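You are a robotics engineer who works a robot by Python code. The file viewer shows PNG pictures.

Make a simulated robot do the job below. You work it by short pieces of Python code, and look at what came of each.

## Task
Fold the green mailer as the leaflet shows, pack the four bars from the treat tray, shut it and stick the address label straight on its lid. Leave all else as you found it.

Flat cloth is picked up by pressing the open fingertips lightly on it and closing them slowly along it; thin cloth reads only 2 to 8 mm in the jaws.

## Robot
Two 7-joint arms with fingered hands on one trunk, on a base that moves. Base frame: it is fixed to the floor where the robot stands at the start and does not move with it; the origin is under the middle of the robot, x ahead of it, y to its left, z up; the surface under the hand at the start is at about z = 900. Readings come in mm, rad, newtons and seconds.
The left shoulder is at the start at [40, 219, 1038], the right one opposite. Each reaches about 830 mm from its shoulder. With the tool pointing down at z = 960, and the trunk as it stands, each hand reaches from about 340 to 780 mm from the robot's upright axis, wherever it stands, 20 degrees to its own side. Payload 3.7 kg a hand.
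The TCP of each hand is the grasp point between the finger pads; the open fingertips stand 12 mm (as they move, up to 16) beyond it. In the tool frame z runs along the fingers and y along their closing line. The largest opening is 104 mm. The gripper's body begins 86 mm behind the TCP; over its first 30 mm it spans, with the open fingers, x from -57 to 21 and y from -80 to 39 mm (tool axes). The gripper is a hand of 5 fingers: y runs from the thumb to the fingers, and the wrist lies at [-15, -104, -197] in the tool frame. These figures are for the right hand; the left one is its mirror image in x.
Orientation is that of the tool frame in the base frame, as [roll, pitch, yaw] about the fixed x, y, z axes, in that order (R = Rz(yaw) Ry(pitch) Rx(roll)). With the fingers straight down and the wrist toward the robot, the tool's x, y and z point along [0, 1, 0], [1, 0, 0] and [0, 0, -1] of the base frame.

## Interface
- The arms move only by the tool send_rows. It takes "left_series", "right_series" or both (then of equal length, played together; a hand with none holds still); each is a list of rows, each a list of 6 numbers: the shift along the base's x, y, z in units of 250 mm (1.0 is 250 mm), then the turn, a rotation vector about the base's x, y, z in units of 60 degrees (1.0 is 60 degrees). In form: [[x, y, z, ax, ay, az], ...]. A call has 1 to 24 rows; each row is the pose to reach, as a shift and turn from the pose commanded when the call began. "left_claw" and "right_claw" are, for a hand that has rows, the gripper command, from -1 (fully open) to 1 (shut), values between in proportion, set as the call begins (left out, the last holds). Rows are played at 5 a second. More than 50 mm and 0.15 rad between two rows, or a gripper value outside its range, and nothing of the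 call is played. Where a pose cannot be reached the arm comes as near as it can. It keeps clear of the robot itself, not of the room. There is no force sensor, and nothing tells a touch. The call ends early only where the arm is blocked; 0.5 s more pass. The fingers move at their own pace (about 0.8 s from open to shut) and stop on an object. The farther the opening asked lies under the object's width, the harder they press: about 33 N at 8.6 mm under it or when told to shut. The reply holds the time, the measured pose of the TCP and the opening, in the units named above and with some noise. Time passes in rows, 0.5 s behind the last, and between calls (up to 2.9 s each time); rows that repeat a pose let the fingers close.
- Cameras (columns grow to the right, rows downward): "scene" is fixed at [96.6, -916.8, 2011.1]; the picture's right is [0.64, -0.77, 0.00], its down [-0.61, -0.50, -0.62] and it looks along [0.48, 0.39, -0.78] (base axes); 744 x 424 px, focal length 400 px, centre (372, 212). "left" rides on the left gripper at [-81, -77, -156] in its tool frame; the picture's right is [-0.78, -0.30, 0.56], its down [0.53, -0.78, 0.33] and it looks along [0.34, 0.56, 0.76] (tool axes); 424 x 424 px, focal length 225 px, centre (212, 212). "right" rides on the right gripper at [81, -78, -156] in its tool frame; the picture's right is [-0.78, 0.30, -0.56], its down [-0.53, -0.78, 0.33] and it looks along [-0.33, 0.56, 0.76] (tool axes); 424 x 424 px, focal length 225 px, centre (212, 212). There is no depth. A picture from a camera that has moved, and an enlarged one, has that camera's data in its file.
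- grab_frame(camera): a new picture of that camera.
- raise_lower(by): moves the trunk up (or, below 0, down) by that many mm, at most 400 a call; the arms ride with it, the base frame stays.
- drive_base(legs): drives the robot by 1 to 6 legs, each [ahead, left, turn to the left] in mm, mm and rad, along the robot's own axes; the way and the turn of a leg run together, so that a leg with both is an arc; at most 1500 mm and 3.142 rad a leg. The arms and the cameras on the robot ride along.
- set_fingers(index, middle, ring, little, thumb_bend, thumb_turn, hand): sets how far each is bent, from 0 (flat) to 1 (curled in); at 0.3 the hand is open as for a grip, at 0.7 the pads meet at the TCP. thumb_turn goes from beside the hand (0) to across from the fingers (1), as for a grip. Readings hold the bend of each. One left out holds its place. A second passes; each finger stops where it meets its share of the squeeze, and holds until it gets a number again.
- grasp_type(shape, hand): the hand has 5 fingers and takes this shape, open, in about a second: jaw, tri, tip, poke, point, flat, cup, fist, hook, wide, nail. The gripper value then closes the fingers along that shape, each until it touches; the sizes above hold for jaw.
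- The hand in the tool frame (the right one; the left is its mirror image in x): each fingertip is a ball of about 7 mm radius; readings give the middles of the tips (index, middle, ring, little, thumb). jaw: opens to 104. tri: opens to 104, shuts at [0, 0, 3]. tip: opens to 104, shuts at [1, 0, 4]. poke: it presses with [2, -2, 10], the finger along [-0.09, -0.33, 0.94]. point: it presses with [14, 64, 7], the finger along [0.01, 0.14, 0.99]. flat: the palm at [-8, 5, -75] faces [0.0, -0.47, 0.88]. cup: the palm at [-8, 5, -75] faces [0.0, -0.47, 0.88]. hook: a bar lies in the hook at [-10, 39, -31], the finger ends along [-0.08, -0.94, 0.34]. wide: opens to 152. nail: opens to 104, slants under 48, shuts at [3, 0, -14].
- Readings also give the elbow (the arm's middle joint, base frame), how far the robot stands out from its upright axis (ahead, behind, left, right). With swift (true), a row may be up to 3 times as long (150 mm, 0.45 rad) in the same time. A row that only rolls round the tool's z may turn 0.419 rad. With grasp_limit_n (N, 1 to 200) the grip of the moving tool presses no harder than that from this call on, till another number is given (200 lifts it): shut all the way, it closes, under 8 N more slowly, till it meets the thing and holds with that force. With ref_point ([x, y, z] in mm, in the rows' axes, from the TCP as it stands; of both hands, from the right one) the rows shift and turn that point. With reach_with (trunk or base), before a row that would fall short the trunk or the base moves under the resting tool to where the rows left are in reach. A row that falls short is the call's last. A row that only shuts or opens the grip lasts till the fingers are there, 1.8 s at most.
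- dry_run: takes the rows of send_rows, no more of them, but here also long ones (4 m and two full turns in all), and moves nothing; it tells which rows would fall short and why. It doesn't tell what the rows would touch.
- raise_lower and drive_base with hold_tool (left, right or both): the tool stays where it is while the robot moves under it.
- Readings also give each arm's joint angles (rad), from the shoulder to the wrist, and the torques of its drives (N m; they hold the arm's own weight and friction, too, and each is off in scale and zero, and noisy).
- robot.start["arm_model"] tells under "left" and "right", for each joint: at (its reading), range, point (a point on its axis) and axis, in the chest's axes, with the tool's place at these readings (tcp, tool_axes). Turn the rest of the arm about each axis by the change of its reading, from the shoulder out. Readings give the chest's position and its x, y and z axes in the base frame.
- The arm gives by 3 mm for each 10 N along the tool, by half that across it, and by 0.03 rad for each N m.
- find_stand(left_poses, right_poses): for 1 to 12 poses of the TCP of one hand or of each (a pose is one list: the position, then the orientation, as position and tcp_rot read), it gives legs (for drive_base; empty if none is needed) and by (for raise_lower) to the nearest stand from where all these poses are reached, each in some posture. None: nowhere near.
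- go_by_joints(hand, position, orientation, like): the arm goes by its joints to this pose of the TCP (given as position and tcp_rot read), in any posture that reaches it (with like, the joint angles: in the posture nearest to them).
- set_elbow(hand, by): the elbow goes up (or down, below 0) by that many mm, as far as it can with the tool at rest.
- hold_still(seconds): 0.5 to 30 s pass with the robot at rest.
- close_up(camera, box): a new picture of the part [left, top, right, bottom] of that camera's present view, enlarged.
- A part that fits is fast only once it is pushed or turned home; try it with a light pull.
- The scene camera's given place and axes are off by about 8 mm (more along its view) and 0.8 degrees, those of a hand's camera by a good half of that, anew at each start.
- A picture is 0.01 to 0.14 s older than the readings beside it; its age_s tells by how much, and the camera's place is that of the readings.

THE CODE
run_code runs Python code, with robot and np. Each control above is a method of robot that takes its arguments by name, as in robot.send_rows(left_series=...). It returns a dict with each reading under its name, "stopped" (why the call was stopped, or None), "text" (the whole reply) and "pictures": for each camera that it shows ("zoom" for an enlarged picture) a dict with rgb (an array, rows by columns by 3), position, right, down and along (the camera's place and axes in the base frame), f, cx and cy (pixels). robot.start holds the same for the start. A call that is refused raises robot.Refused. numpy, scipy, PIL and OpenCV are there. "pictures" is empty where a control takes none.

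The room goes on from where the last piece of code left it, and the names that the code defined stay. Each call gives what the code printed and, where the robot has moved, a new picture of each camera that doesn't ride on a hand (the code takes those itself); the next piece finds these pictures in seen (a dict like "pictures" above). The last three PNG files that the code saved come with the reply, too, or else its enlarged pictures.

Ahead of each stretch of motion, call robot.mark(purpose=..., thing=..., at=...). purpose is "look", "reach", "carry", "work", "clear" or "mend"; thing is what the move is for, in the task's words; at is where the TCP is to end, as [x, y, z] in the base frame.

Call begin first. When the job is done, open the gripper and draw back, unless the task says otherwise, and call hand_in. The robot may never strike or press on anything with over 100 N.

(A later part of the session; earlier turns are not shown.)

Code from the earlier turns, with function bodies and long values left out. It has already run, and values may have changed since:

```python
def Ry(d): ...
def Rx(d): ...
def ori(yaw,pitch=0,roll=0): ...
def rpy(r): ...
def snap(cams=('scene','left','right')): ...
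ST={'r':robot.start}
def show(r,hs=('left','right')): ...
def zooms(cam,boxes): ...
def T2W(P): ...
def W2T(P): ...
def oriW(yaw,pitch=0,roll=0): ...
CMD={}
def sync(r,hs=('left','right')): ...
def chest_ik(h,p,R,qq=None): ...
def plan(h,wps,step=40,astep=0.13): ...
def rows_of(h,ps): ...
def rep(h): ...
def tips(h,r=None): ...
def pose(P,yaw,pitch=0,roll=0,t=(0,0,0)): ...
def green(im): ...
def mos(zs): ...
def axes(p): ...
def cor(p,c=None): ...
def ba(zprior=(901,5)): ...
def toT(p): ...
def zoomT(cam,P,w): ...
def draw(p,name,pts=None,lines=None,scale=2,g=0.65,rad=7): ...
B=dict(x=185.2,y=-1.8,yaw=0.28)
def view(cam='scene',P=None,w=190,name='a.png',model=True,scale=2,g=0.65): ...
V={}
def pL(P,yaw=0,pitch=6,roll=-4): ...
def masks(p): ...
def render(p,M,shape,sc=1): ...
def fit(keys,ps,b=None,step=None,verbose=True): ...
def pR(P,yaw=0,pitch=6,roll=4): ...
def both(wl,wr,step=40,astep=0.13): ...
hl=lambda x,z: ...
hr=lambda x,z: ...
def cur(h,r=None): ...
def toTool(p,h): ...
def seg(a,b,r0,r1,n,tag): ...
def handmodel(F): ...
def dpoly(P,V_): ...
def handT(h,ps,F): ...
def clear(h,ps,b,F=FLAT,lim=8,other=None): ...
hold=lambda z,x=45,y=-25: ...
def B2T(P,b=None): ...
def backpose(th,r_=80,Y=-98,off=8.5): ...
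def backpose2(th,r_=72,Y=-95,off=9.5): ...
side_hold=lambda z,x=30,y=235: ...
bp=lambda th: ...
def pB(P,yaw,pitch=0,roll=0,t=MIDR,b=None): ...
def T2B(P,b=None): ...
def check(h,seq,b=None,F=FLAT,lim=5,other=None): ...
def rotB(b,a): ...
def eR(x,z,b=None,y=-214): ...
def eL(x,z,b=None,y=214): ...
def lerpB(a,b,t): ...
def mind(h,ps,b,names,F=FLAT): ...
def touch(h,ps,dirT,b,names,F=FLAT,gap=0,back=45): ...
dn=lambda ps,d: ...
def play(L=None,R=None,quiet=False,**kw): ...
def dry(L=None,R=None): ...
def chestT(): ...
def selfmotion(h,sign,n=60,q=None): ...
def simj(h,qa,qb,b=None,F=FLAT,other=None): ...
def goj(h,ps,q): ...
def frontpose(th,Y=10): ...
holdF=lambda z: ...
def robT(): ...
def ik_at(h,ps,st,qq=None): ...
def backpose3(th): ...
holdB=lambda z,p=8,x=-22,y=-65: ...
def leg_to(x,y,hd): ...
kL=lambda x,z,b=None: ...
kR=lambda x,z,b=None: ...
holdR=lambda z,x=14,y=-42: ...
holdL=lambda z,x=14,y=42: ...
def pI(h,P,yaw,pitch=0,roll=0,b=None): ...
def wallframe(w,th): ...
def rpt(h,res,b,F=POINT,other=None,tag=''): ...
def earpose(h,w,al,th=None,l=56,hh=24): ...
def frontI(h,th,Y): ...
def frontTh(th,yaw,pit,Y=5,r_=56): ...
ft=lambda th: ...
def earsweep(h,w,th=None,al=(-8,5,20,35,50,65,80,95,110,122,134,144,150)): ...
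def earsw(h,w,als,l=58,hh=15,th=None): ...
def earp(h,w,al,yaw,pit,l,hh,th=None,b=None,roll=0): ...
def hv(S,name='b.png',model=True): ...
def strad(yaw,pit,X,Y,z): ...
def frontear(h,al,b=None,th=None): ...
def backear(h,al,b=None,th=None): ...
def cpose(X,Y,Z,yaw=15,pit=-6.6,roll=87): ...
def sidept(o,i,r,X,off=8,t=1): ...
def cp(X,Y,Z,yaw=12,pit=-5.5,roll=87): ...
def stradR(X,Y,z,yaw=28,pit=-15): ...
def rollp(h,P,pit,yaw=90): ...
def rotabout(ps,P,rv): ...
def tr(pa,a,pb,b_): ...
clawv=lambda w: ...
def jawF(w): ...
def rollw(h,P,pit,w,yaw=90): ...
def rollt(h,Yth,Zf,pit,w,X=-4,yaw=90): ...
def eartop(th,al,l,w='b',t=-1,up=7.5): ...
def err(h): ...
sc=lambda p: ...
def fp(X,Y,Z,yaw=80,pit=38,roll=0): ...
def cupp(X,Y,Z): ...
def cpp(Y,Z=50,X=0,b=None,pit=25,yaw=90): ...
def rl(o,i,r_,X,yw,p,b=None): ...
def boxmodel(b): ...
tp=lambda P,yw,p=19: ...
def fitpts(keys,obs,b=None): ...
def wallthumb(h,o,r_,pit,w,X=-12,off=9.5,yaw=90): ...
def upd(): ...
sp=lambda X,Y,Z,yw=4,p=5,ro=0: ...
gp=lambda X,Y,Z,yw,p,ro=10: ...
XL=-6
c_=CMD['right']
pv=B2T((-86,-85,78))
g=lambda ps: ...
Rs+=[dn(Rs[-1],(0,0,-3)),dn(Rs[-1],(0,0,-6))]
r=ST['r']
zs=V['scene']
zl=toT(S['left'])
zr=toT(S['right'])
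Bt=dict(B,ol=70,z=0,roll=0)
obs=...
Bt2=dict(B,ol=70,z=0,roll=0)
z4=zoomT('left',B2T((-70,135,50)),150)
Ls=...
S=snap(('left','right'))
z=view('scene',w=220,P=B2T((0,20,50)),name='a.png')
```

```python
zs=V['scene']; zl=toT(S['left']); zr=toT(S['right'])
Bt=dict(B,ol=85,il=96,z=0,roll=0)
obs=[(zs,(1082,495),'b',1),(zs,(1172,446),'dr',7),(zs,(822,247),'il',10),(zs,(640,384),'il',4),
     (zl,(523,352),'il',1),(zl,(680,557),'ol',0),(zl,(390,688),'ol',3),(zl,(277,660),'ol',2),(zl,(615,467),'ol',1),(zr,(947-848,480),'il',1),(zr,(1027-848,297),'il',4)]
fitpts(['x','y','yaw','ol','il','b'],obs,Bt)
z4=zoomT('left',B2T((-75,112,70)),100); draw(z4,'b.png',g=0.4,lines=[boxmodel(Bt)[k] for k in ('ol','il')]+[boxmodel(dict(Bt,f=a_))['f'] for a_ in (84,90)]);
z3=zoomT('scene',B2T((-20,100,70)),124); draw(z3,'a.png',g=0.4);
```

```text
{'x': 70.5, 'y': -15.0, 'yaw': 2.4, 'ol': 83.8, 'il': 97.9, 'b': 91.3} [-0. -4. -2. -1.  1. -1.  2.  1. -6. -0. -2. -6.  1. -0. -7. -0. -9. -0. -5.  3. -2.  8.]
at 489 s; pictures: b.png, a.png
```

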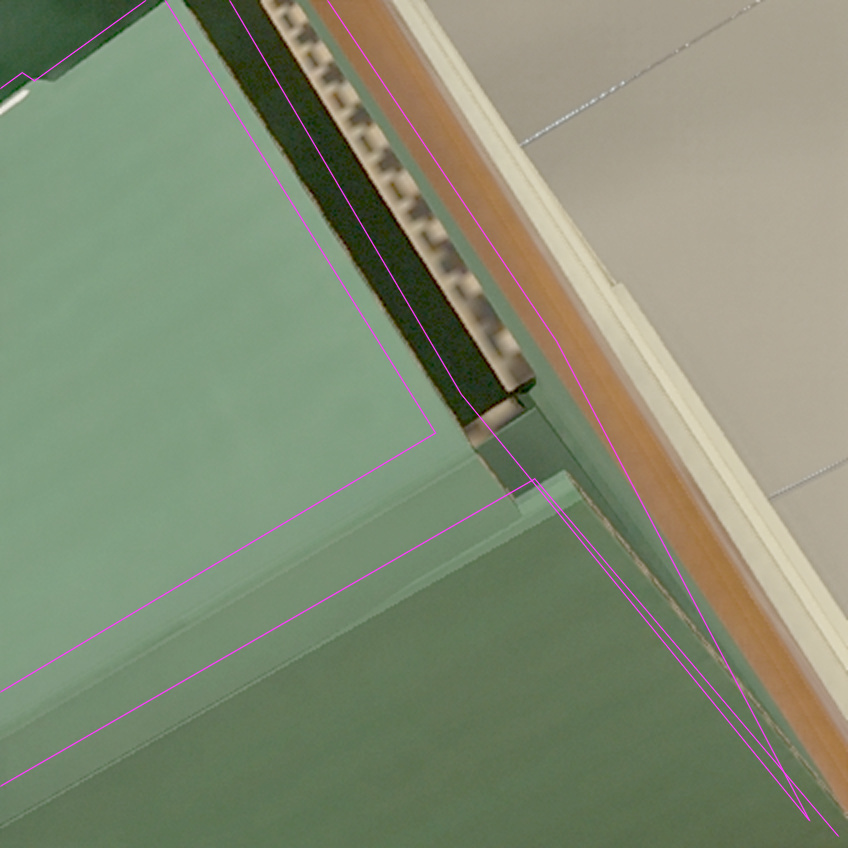

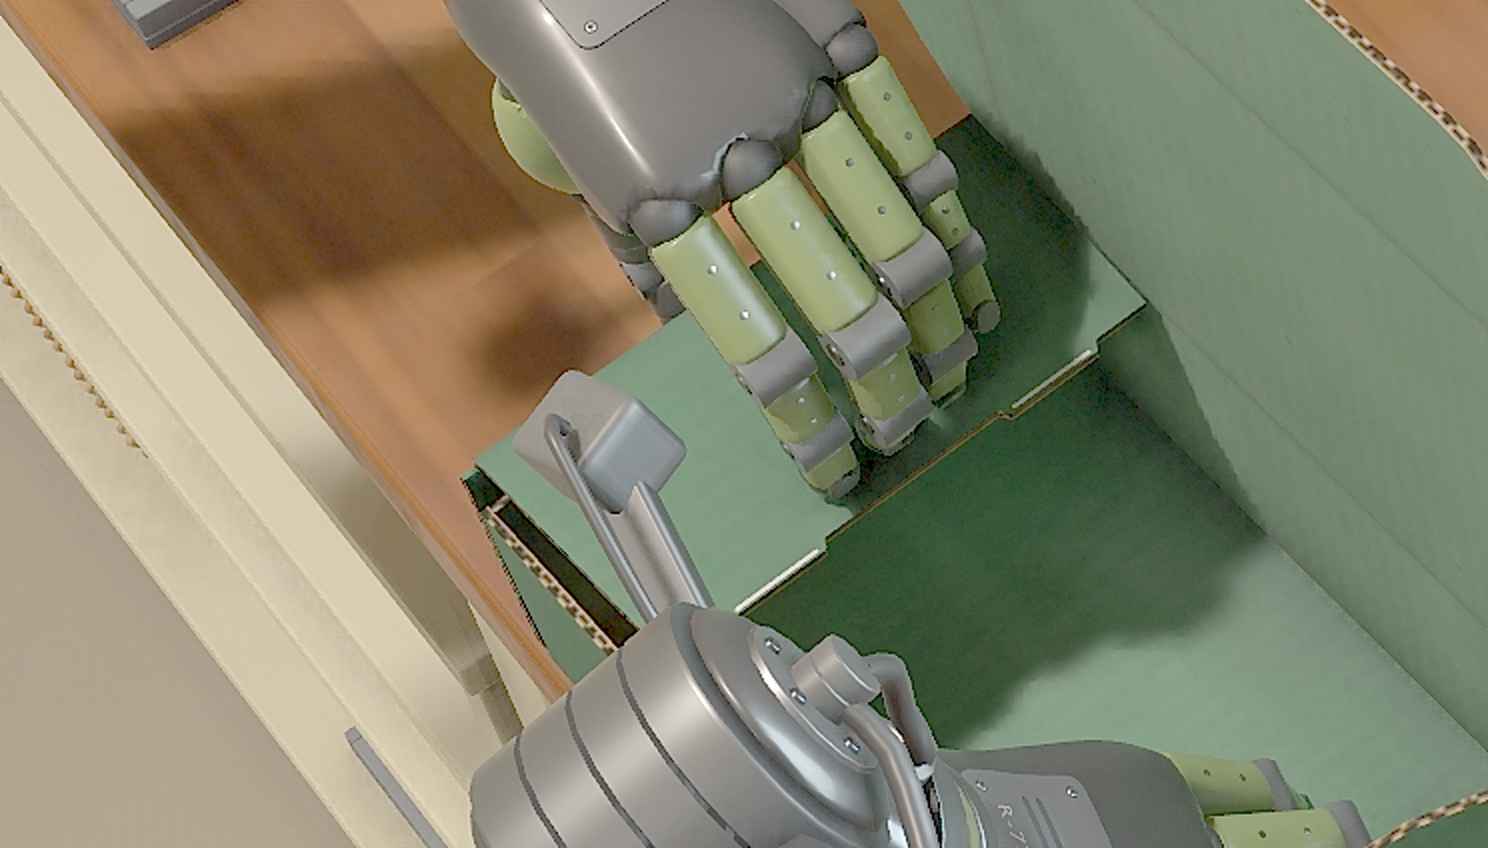

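```python
B.update(x=70.6,y=-15,yaw=2.3,ol=88,il=100,f=87,b=91.3)
XM=XL+11
robot.mark(purpose='work',thing='left inner wall of the green mailer',at=rollt('left',129,33,0,19,X=XM)[0].round().tolist())
play(L=plan('left',[rollt('left',127,82,19.5,61,X=XM),rollt('left',127,72,18,61,X=XM),rollt('left',127.5,60,16,61,X=XM)],step=7))
B.update(il=118)
print(T2B(tips('left')).round(1))
z4=zoomT('left',B2T((-60,105,65)),190); draw(z4,'b.png',g=0.4,lines=[boxmodel(B)[k] for k in ('ol','il')]);
z3=zoomT('scene',B2T((0,100,60)),124); draw(z3,'a.png',g=0.4,lines=[boxmodel(B)[k] for k in ('ol','il')]);
```

```text
left t 490.4 T [58.6 78.9 62.6] err [-2.3  2.1  5.5] rot [-0.6 -0.8 -0. ] w 58.4 tq [15.33, -2.74, 4.14, 3.64, 0.98, 0.6, 0.18]
   q [1.19, 0.314, -1.084, 1.114, 1.922, -1.285, -1.173]
[[-14.6  58.3  69.9]
 [  2.3  57.5  69.6]
 [ 18.8  57.3  72.7]
 [ 32.8  59.9  86.1]
 [ -8.1 127.3  49.3]]
at 490 s; pictures: scene, b.png, a.png
```

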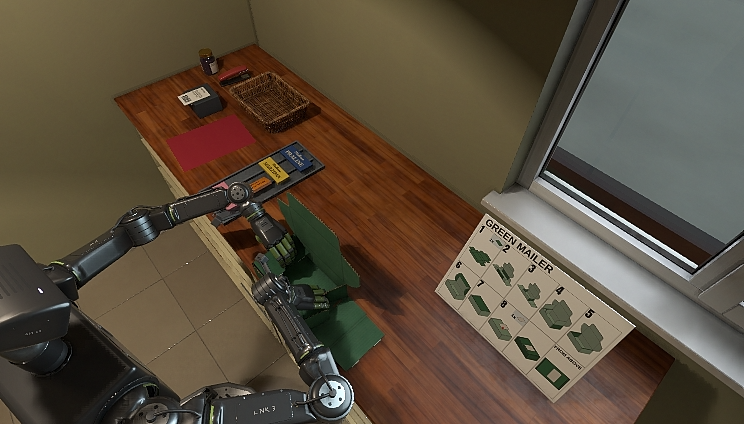

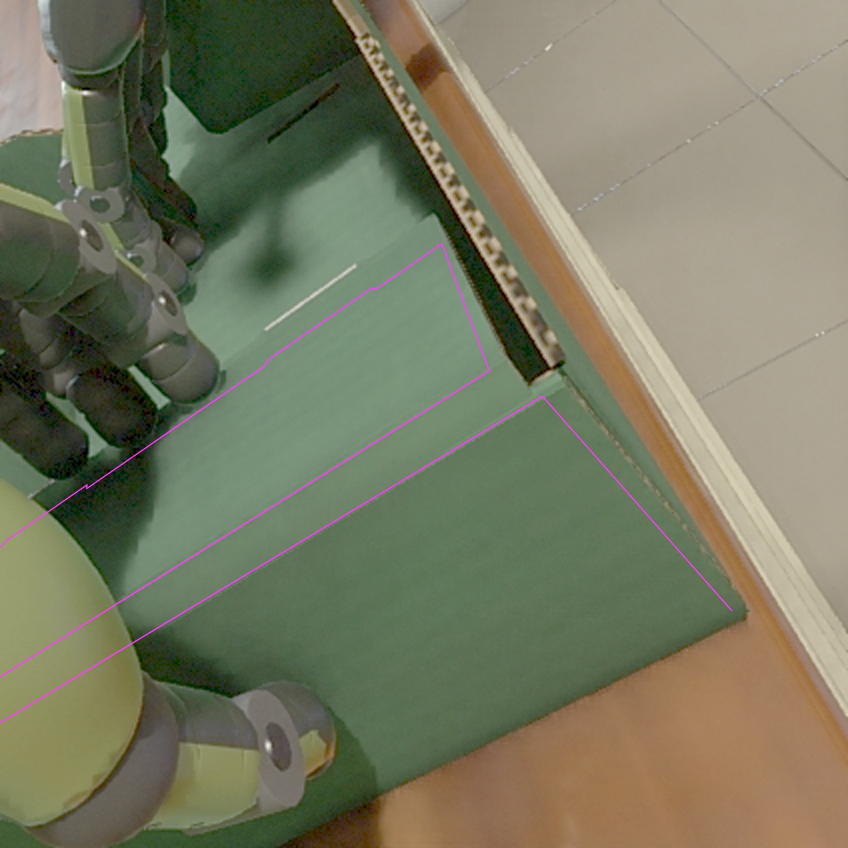

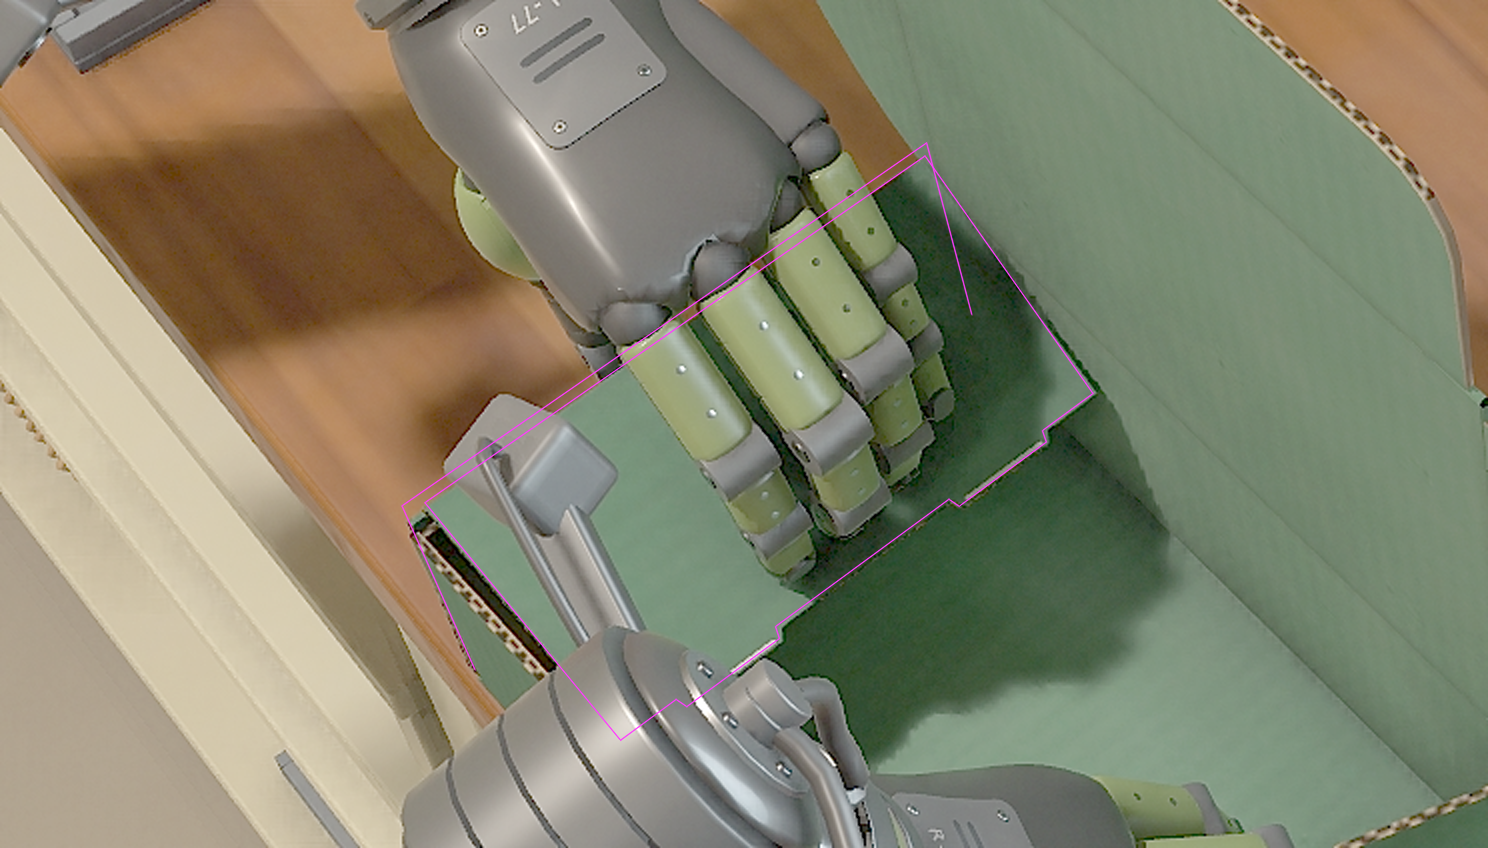

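```python
play(L=plan('left',[rollt('left',129.5,52,13.5,53,X=XM),rollt('left',130,45,11,48,X=XM)],step=6),left_claw=clawv(48))
print(T2B(tips('left')).round(1)[[1,4]])
if err('left')[2]<7 and ST['ok']:
    play(L=plan('left',[rollt('left',130,39,8,40,X=XM),rollt('left',130,33,5,33,X=XM)],step=6),left_claw=clawv(33))
    print(T2B(tips('left')).round(1)[[1,4]])
B.update(ol=90,il=152)
z4=zoomT('left',B2T((-60,105,65)),150); draw(z4,'b.png',g=0.4);
z3=zoomT('scene',B2T((0,100,50)),124); draw(z3,'a.png',g=0.4,lines=[boxmodel(B)[k] for k in ('ol','il')]);
```

```text
left t 491.6 T [57.9 89.7 48.9] err [-2.7  5.2  2.2] rot [-0.5 -0.5  0.1] w 34.0 tq [16.44, -3.68, 5.79, 4.53, 1.95, 0.98, 0.25]
   q [1.216, 0.321, -1.147, 1.119, 1.885, -1.281, -1.148]
[[  1.8  83.   50.9]
 [ -8.1 123.   44. ]]
left t 492.4 T [58.4 91.  42.1] err [-1.9  0.   4. ] rot [-0.4 -0.5 -0. ] w 29.6 tq [15.44, -0.34, 4.54, 2.48, 0.72, 0.24, 0.09]
   q [1.251, 0.302, -1.197, 1.126, 1.815, -1.293, -1.091]
[[  2.9  84.4  42.4]
 [ -8.  124.7  38.9]]
at 493 s; pictures: scene, b.png, a.png
```

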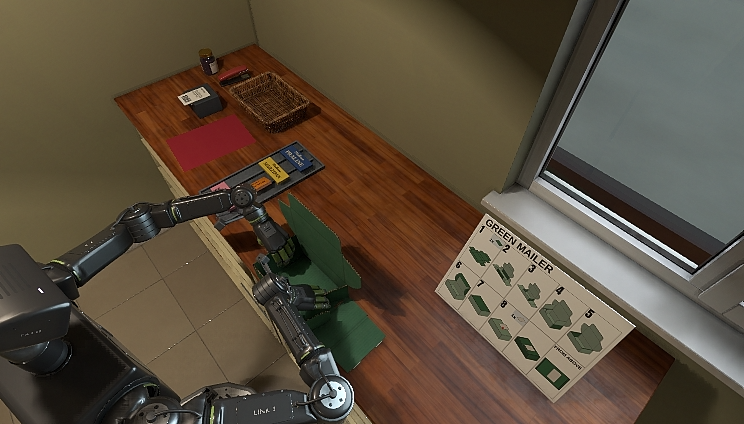

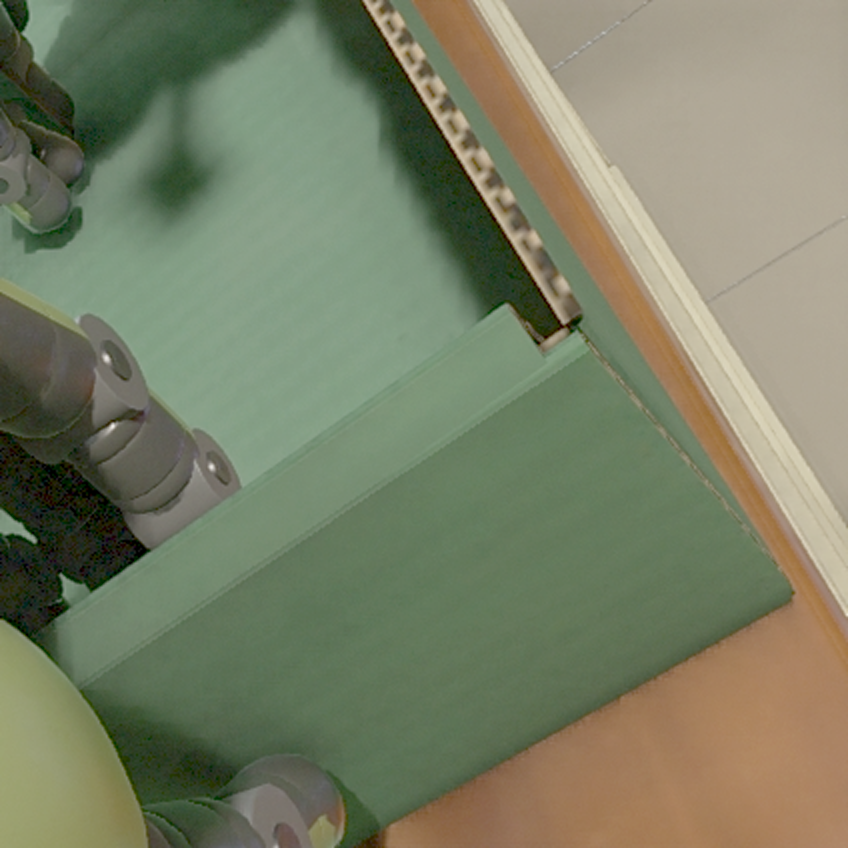

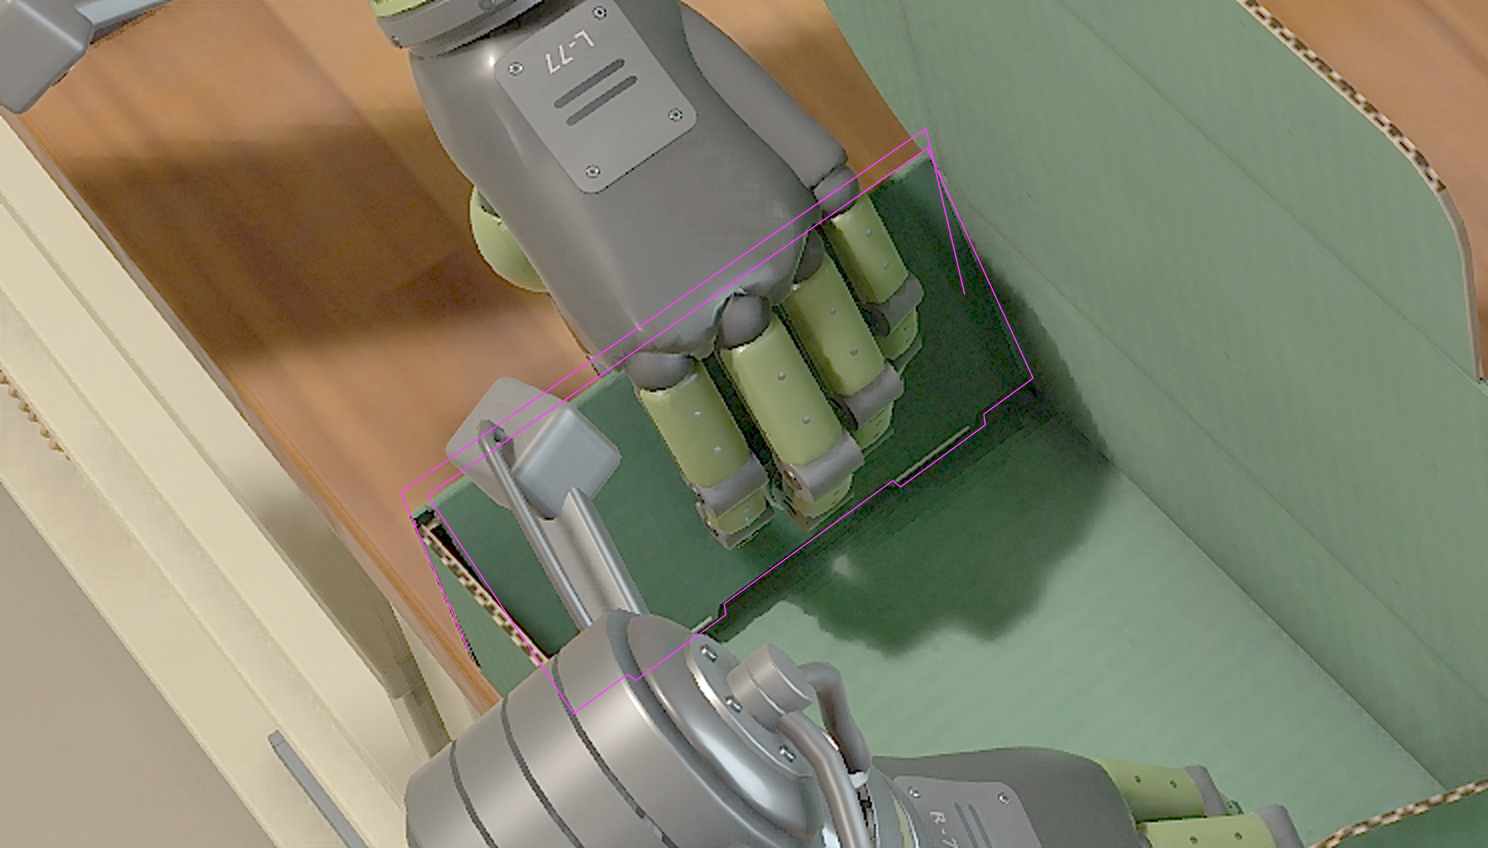

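```python
z=view('scene',w=280,name='a.png'); fit(['x','y','yaw','b'],[z])
zl=toT(snap(('left',))['left'])
Bt=dict(B); fitpts(['x','y'],[(z4,(793,597),'ol',0),(z4,(588,348),'ol',1),(z3,(412,517),'ol',1)],Bt)
play(L=plan('left',[rollt('left',130.5,28,2,25,X=XM),rollt('left',131,22,0,19,X=XM)],step=6),left_claw=clawv(19))
print(T2B(tips('left')).round(1)[[1,4]])
if err('left')[2]<7 and ST['ok']:
    c0=T2B(W2T(CMD['left'][0])); tg=pB((c0[0],118.8,c0[2]-1),-90,0,0,(0,0,0))
    play(L=[tg]*3,left_claw=1,grasp_limit_n=33)
    print(T2B(tips('left')).round(1)[[1,4]])
B.update(il=180)
z4=zoomT('left',B2T((-70,118,75)),90); draw(z4,'b.png',g=0.4);
z3=zoomT('scene',B2T((0,100,40)),124); draw(z3,'a.png',g=0.33);
z5=zoomT('right',B2T((40,115,5)),120); draw(z5,'c.png',g=0.3);
```

```text
fit 1080 {'x': 71.4, 'y': -21.0, 'yaw': 2.3, 'tilt': 0, 'b': 91.2, 'dr': 0, 'lid': 0.2, 'f': 87, 'ebl': 89, 'ebr': 120, 'efl': 89, 'efr': 75, 'ol': 90, 'il': 152, 'or': 0, 'ir': 0, 'roll': 0}
{'x': 68.9, 'y': -18.4} [  5.  -2.  -8.  -4. -10. -12.]
left t 493.6 T [58.9 95.9 36.1] err [-2.   3.6  7.9] rot [-0.5 -0.8  0.1] w 17.9 tq [12.39, -3.07, 2.6, 1.87, 0.5, 0.77, -0.03]
   q [1.278, 0.284, -1.236, 1.122, 1.761, -1.306, -1.056]
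[[  3.7 104.7  34.6]
 [ -8.  127.2  35.6]]
at 494 s; pictures: scene, b.png, a.png, c.png
```

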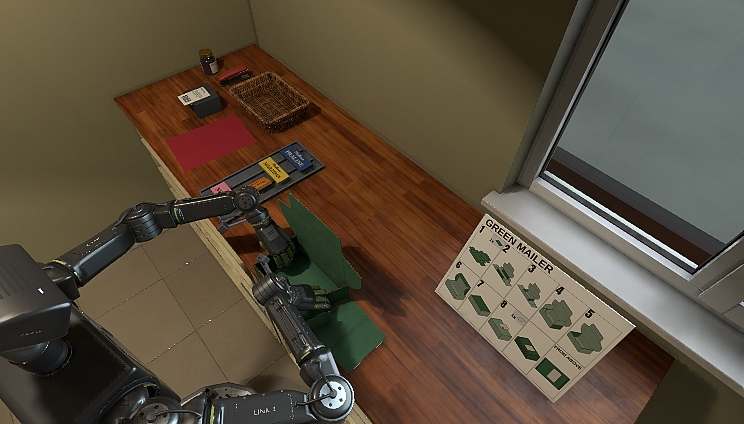

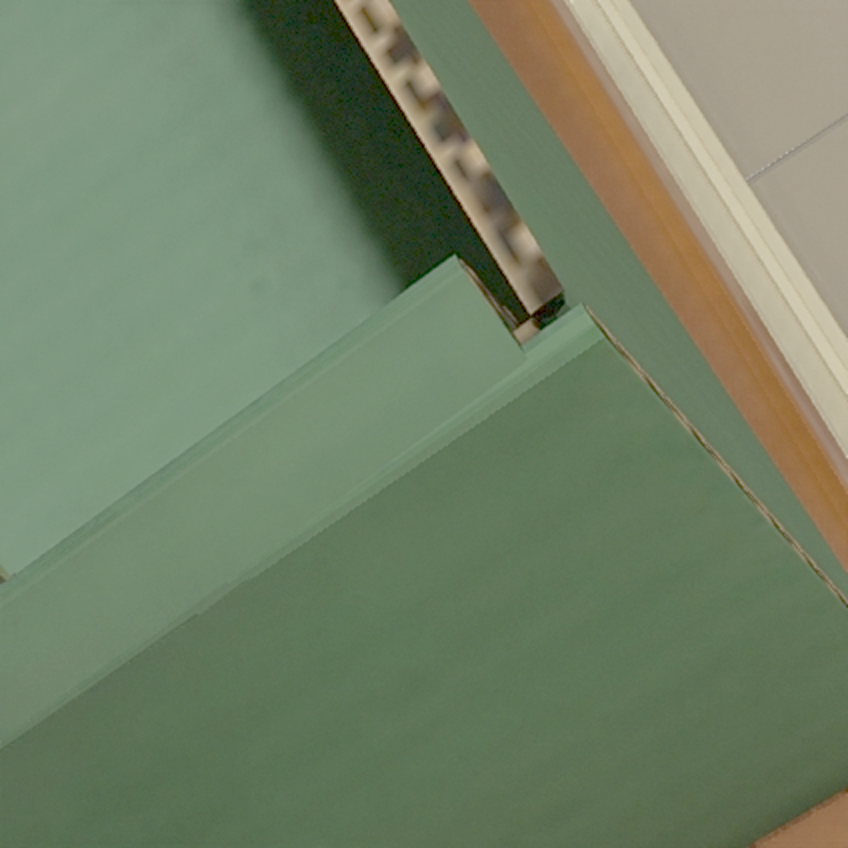

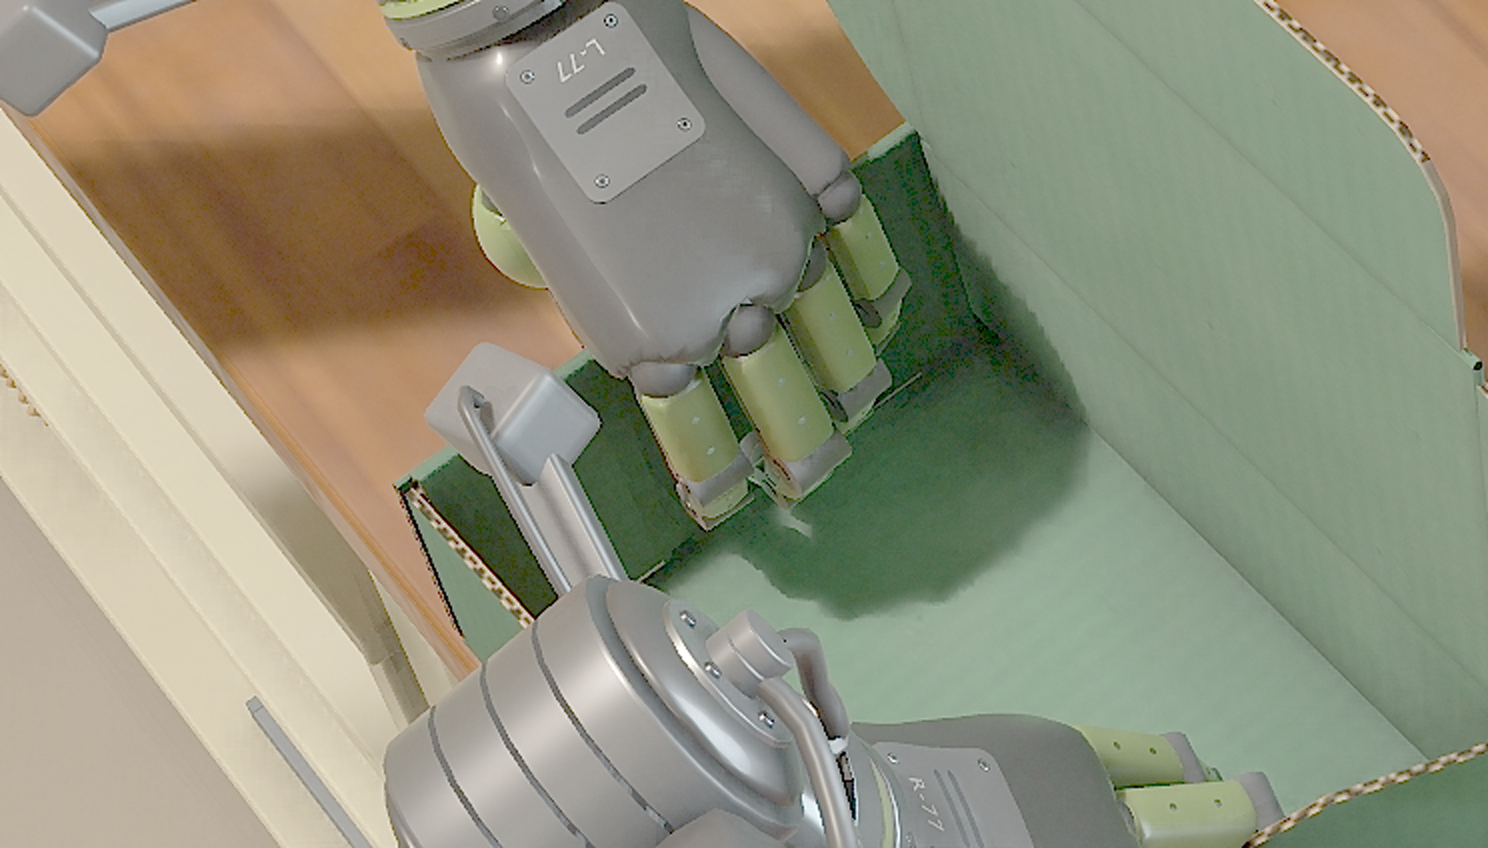

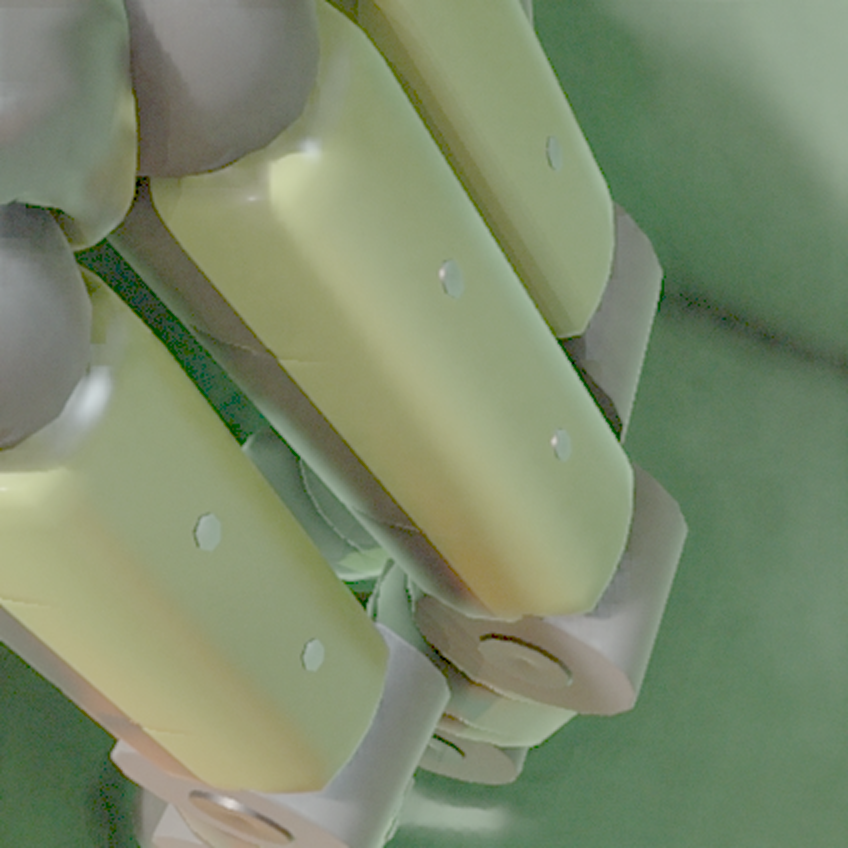

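```python
z=view('scene',w=280,name='a.png'); fit(['x','y','yaw','b'],[z])
c0=T2B(W2T(CMD['left'][0])); print(c0,T2B(cur('left')[0]))
tg=pB((c0[0],118.5,c0[2]+3),-90,0,0,(0,0,0))
play(L=[tg]*4,left_claw=1,grasp_limit_n=33)
print(T2B(tips('left')).round(1),ST['r']['left_bend'])
z4=zoomT('left',B2T((-70,118,75)),90); draw(z4,'b.png',g=0.4);
z3=zoomT('scene',B2T((0,100,40)),124); draw(z3,'a.png',g=0.33);
z5=zoomT('right',B2T((-50,115,5)),120); draw(z5,'c.png',g=0.3);
```

```text
fit 1391 {'x': 71.8, 'y': -22.9, 'yaw': 2.1, 'tilt': 0, 'b': 91.3, 'dr': 0, 'lid': 0.2, 'f': 87, 'ebl': 89, 'ebr': 120, 'efl': 89, 'efr': 75, 'ol': 90, 'il': 180, 'or': 0, 'ir': 0, 'roll': 0}
[ -6.73 115.57  28.18] [ -8.57 119.2   36.1 ]
left t 495.5 T [60.  97.8 32.4] err [-0.7  2.5  1.2] rot [-0.4 -0.6  0.2] w 9.5 tq [18.13, -2.68, 7.01, 4.41, 1.91, 0.23, 0.32]
   q [1.272, 0.288, -1.237, 1.121, 1.758, -1.306, -1.061]
[[-16.4 111.3  30.5]
 [  4.2 110.1  29.7]
 [ 19.9 110.5  33.3]
 [ 34.  109.2  44.8]
 [ -8.3 129.2  31.6]] [0.69, 0.68, 0.68, 0.68, 0.66, 1.0]
at 496 s; pictures: scene, b.png, a.png, c.png
```

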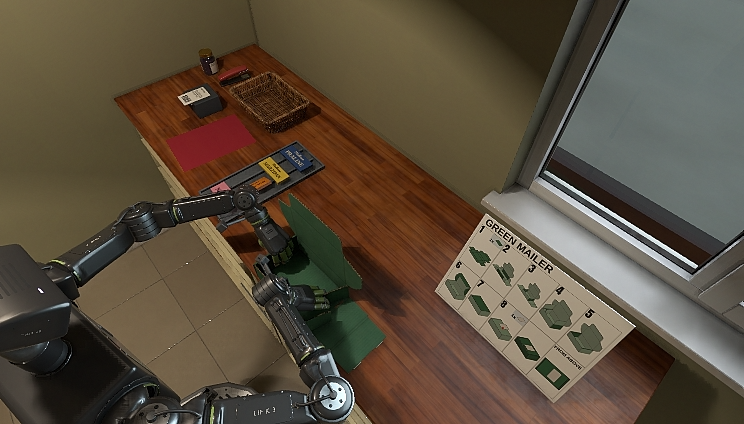

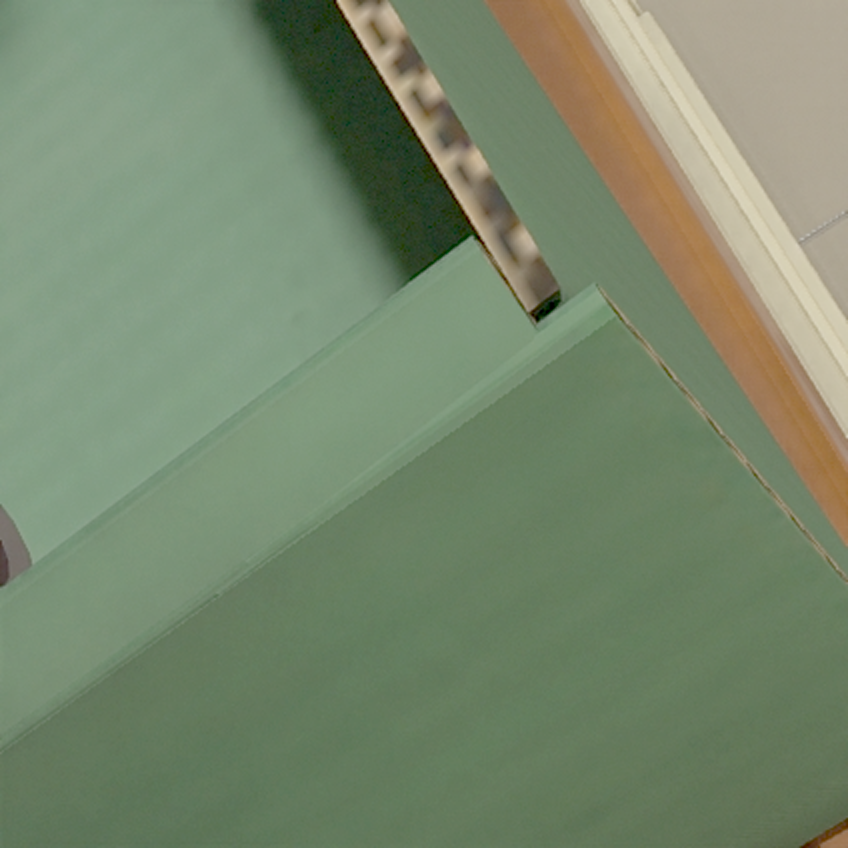

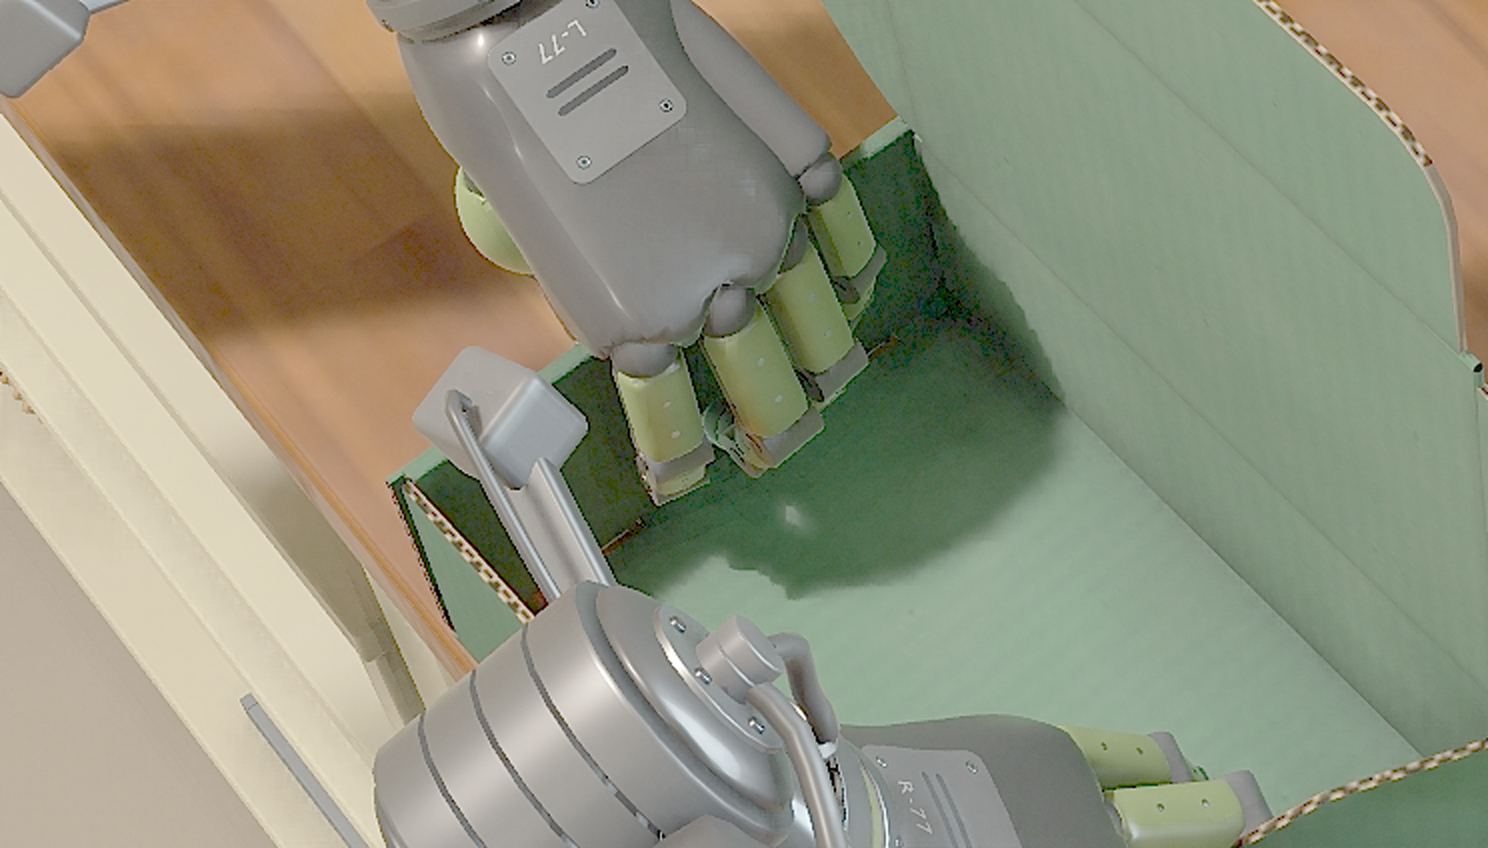

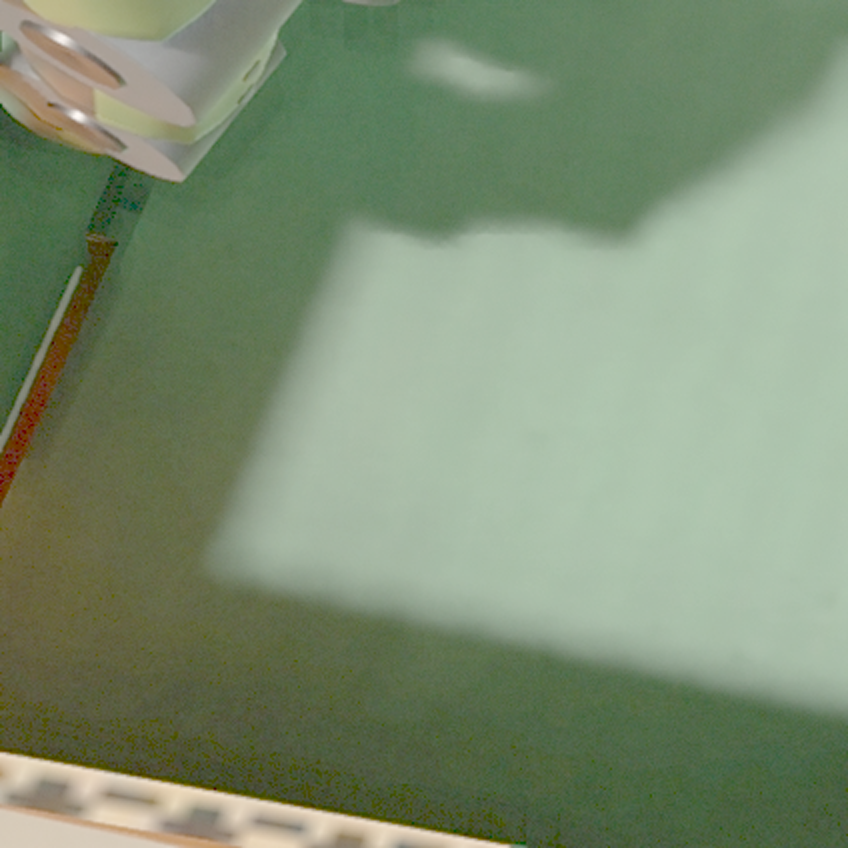

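```python
c_=CMD['left']
robot.mark(purpose='work',thing='tabs of the left inner wall',at=c_[0].round().tolist())
play(L=[dn(c_,(0,-1,1)),dn(c_,(0,-2,1)),dn(c_,(0,-2,1))],left_claw=clawv(26))
print(T2B(tips('left')).round(1),ST['r']['left_bend'])
z4=zoomT('left',B2T((-70,118,75)),90); draw(z4,'b.png',g=0.4);
z3=zoomT('scene',B2T((0,100,40)),124); draw(z3,'a.png',g=0.33);
z6=zoomT('right',B2T((-50,115,5)),120); draw(z6,'c.png',g=0.3);
```

```text
left t 497.3 T [58.1 94.8 35.3] err [-2.6  1.5  3.1] rot [-0.6 -0.7  0.1] w 28.6 tq [16.69, 0.46, 5.27, 2.27, 0.45, 0.21, 0.12]
   q [1.274, 0.283, -1.236, 1.119, 1.761, -1.307, -1.059]
[[-14.7  96.7  32.2]
 [  2.   95.7  31.7]
 [ 18.   97.3  36.1]
 [ 32.7  96.2  48.3]
 [ -9.1 138.8  32.7]] [0.6, 0.59, 0.6, 0.6, 0.59, 1.0]
at 497 s; pictures: scene, b.png, a.png, c.png
```

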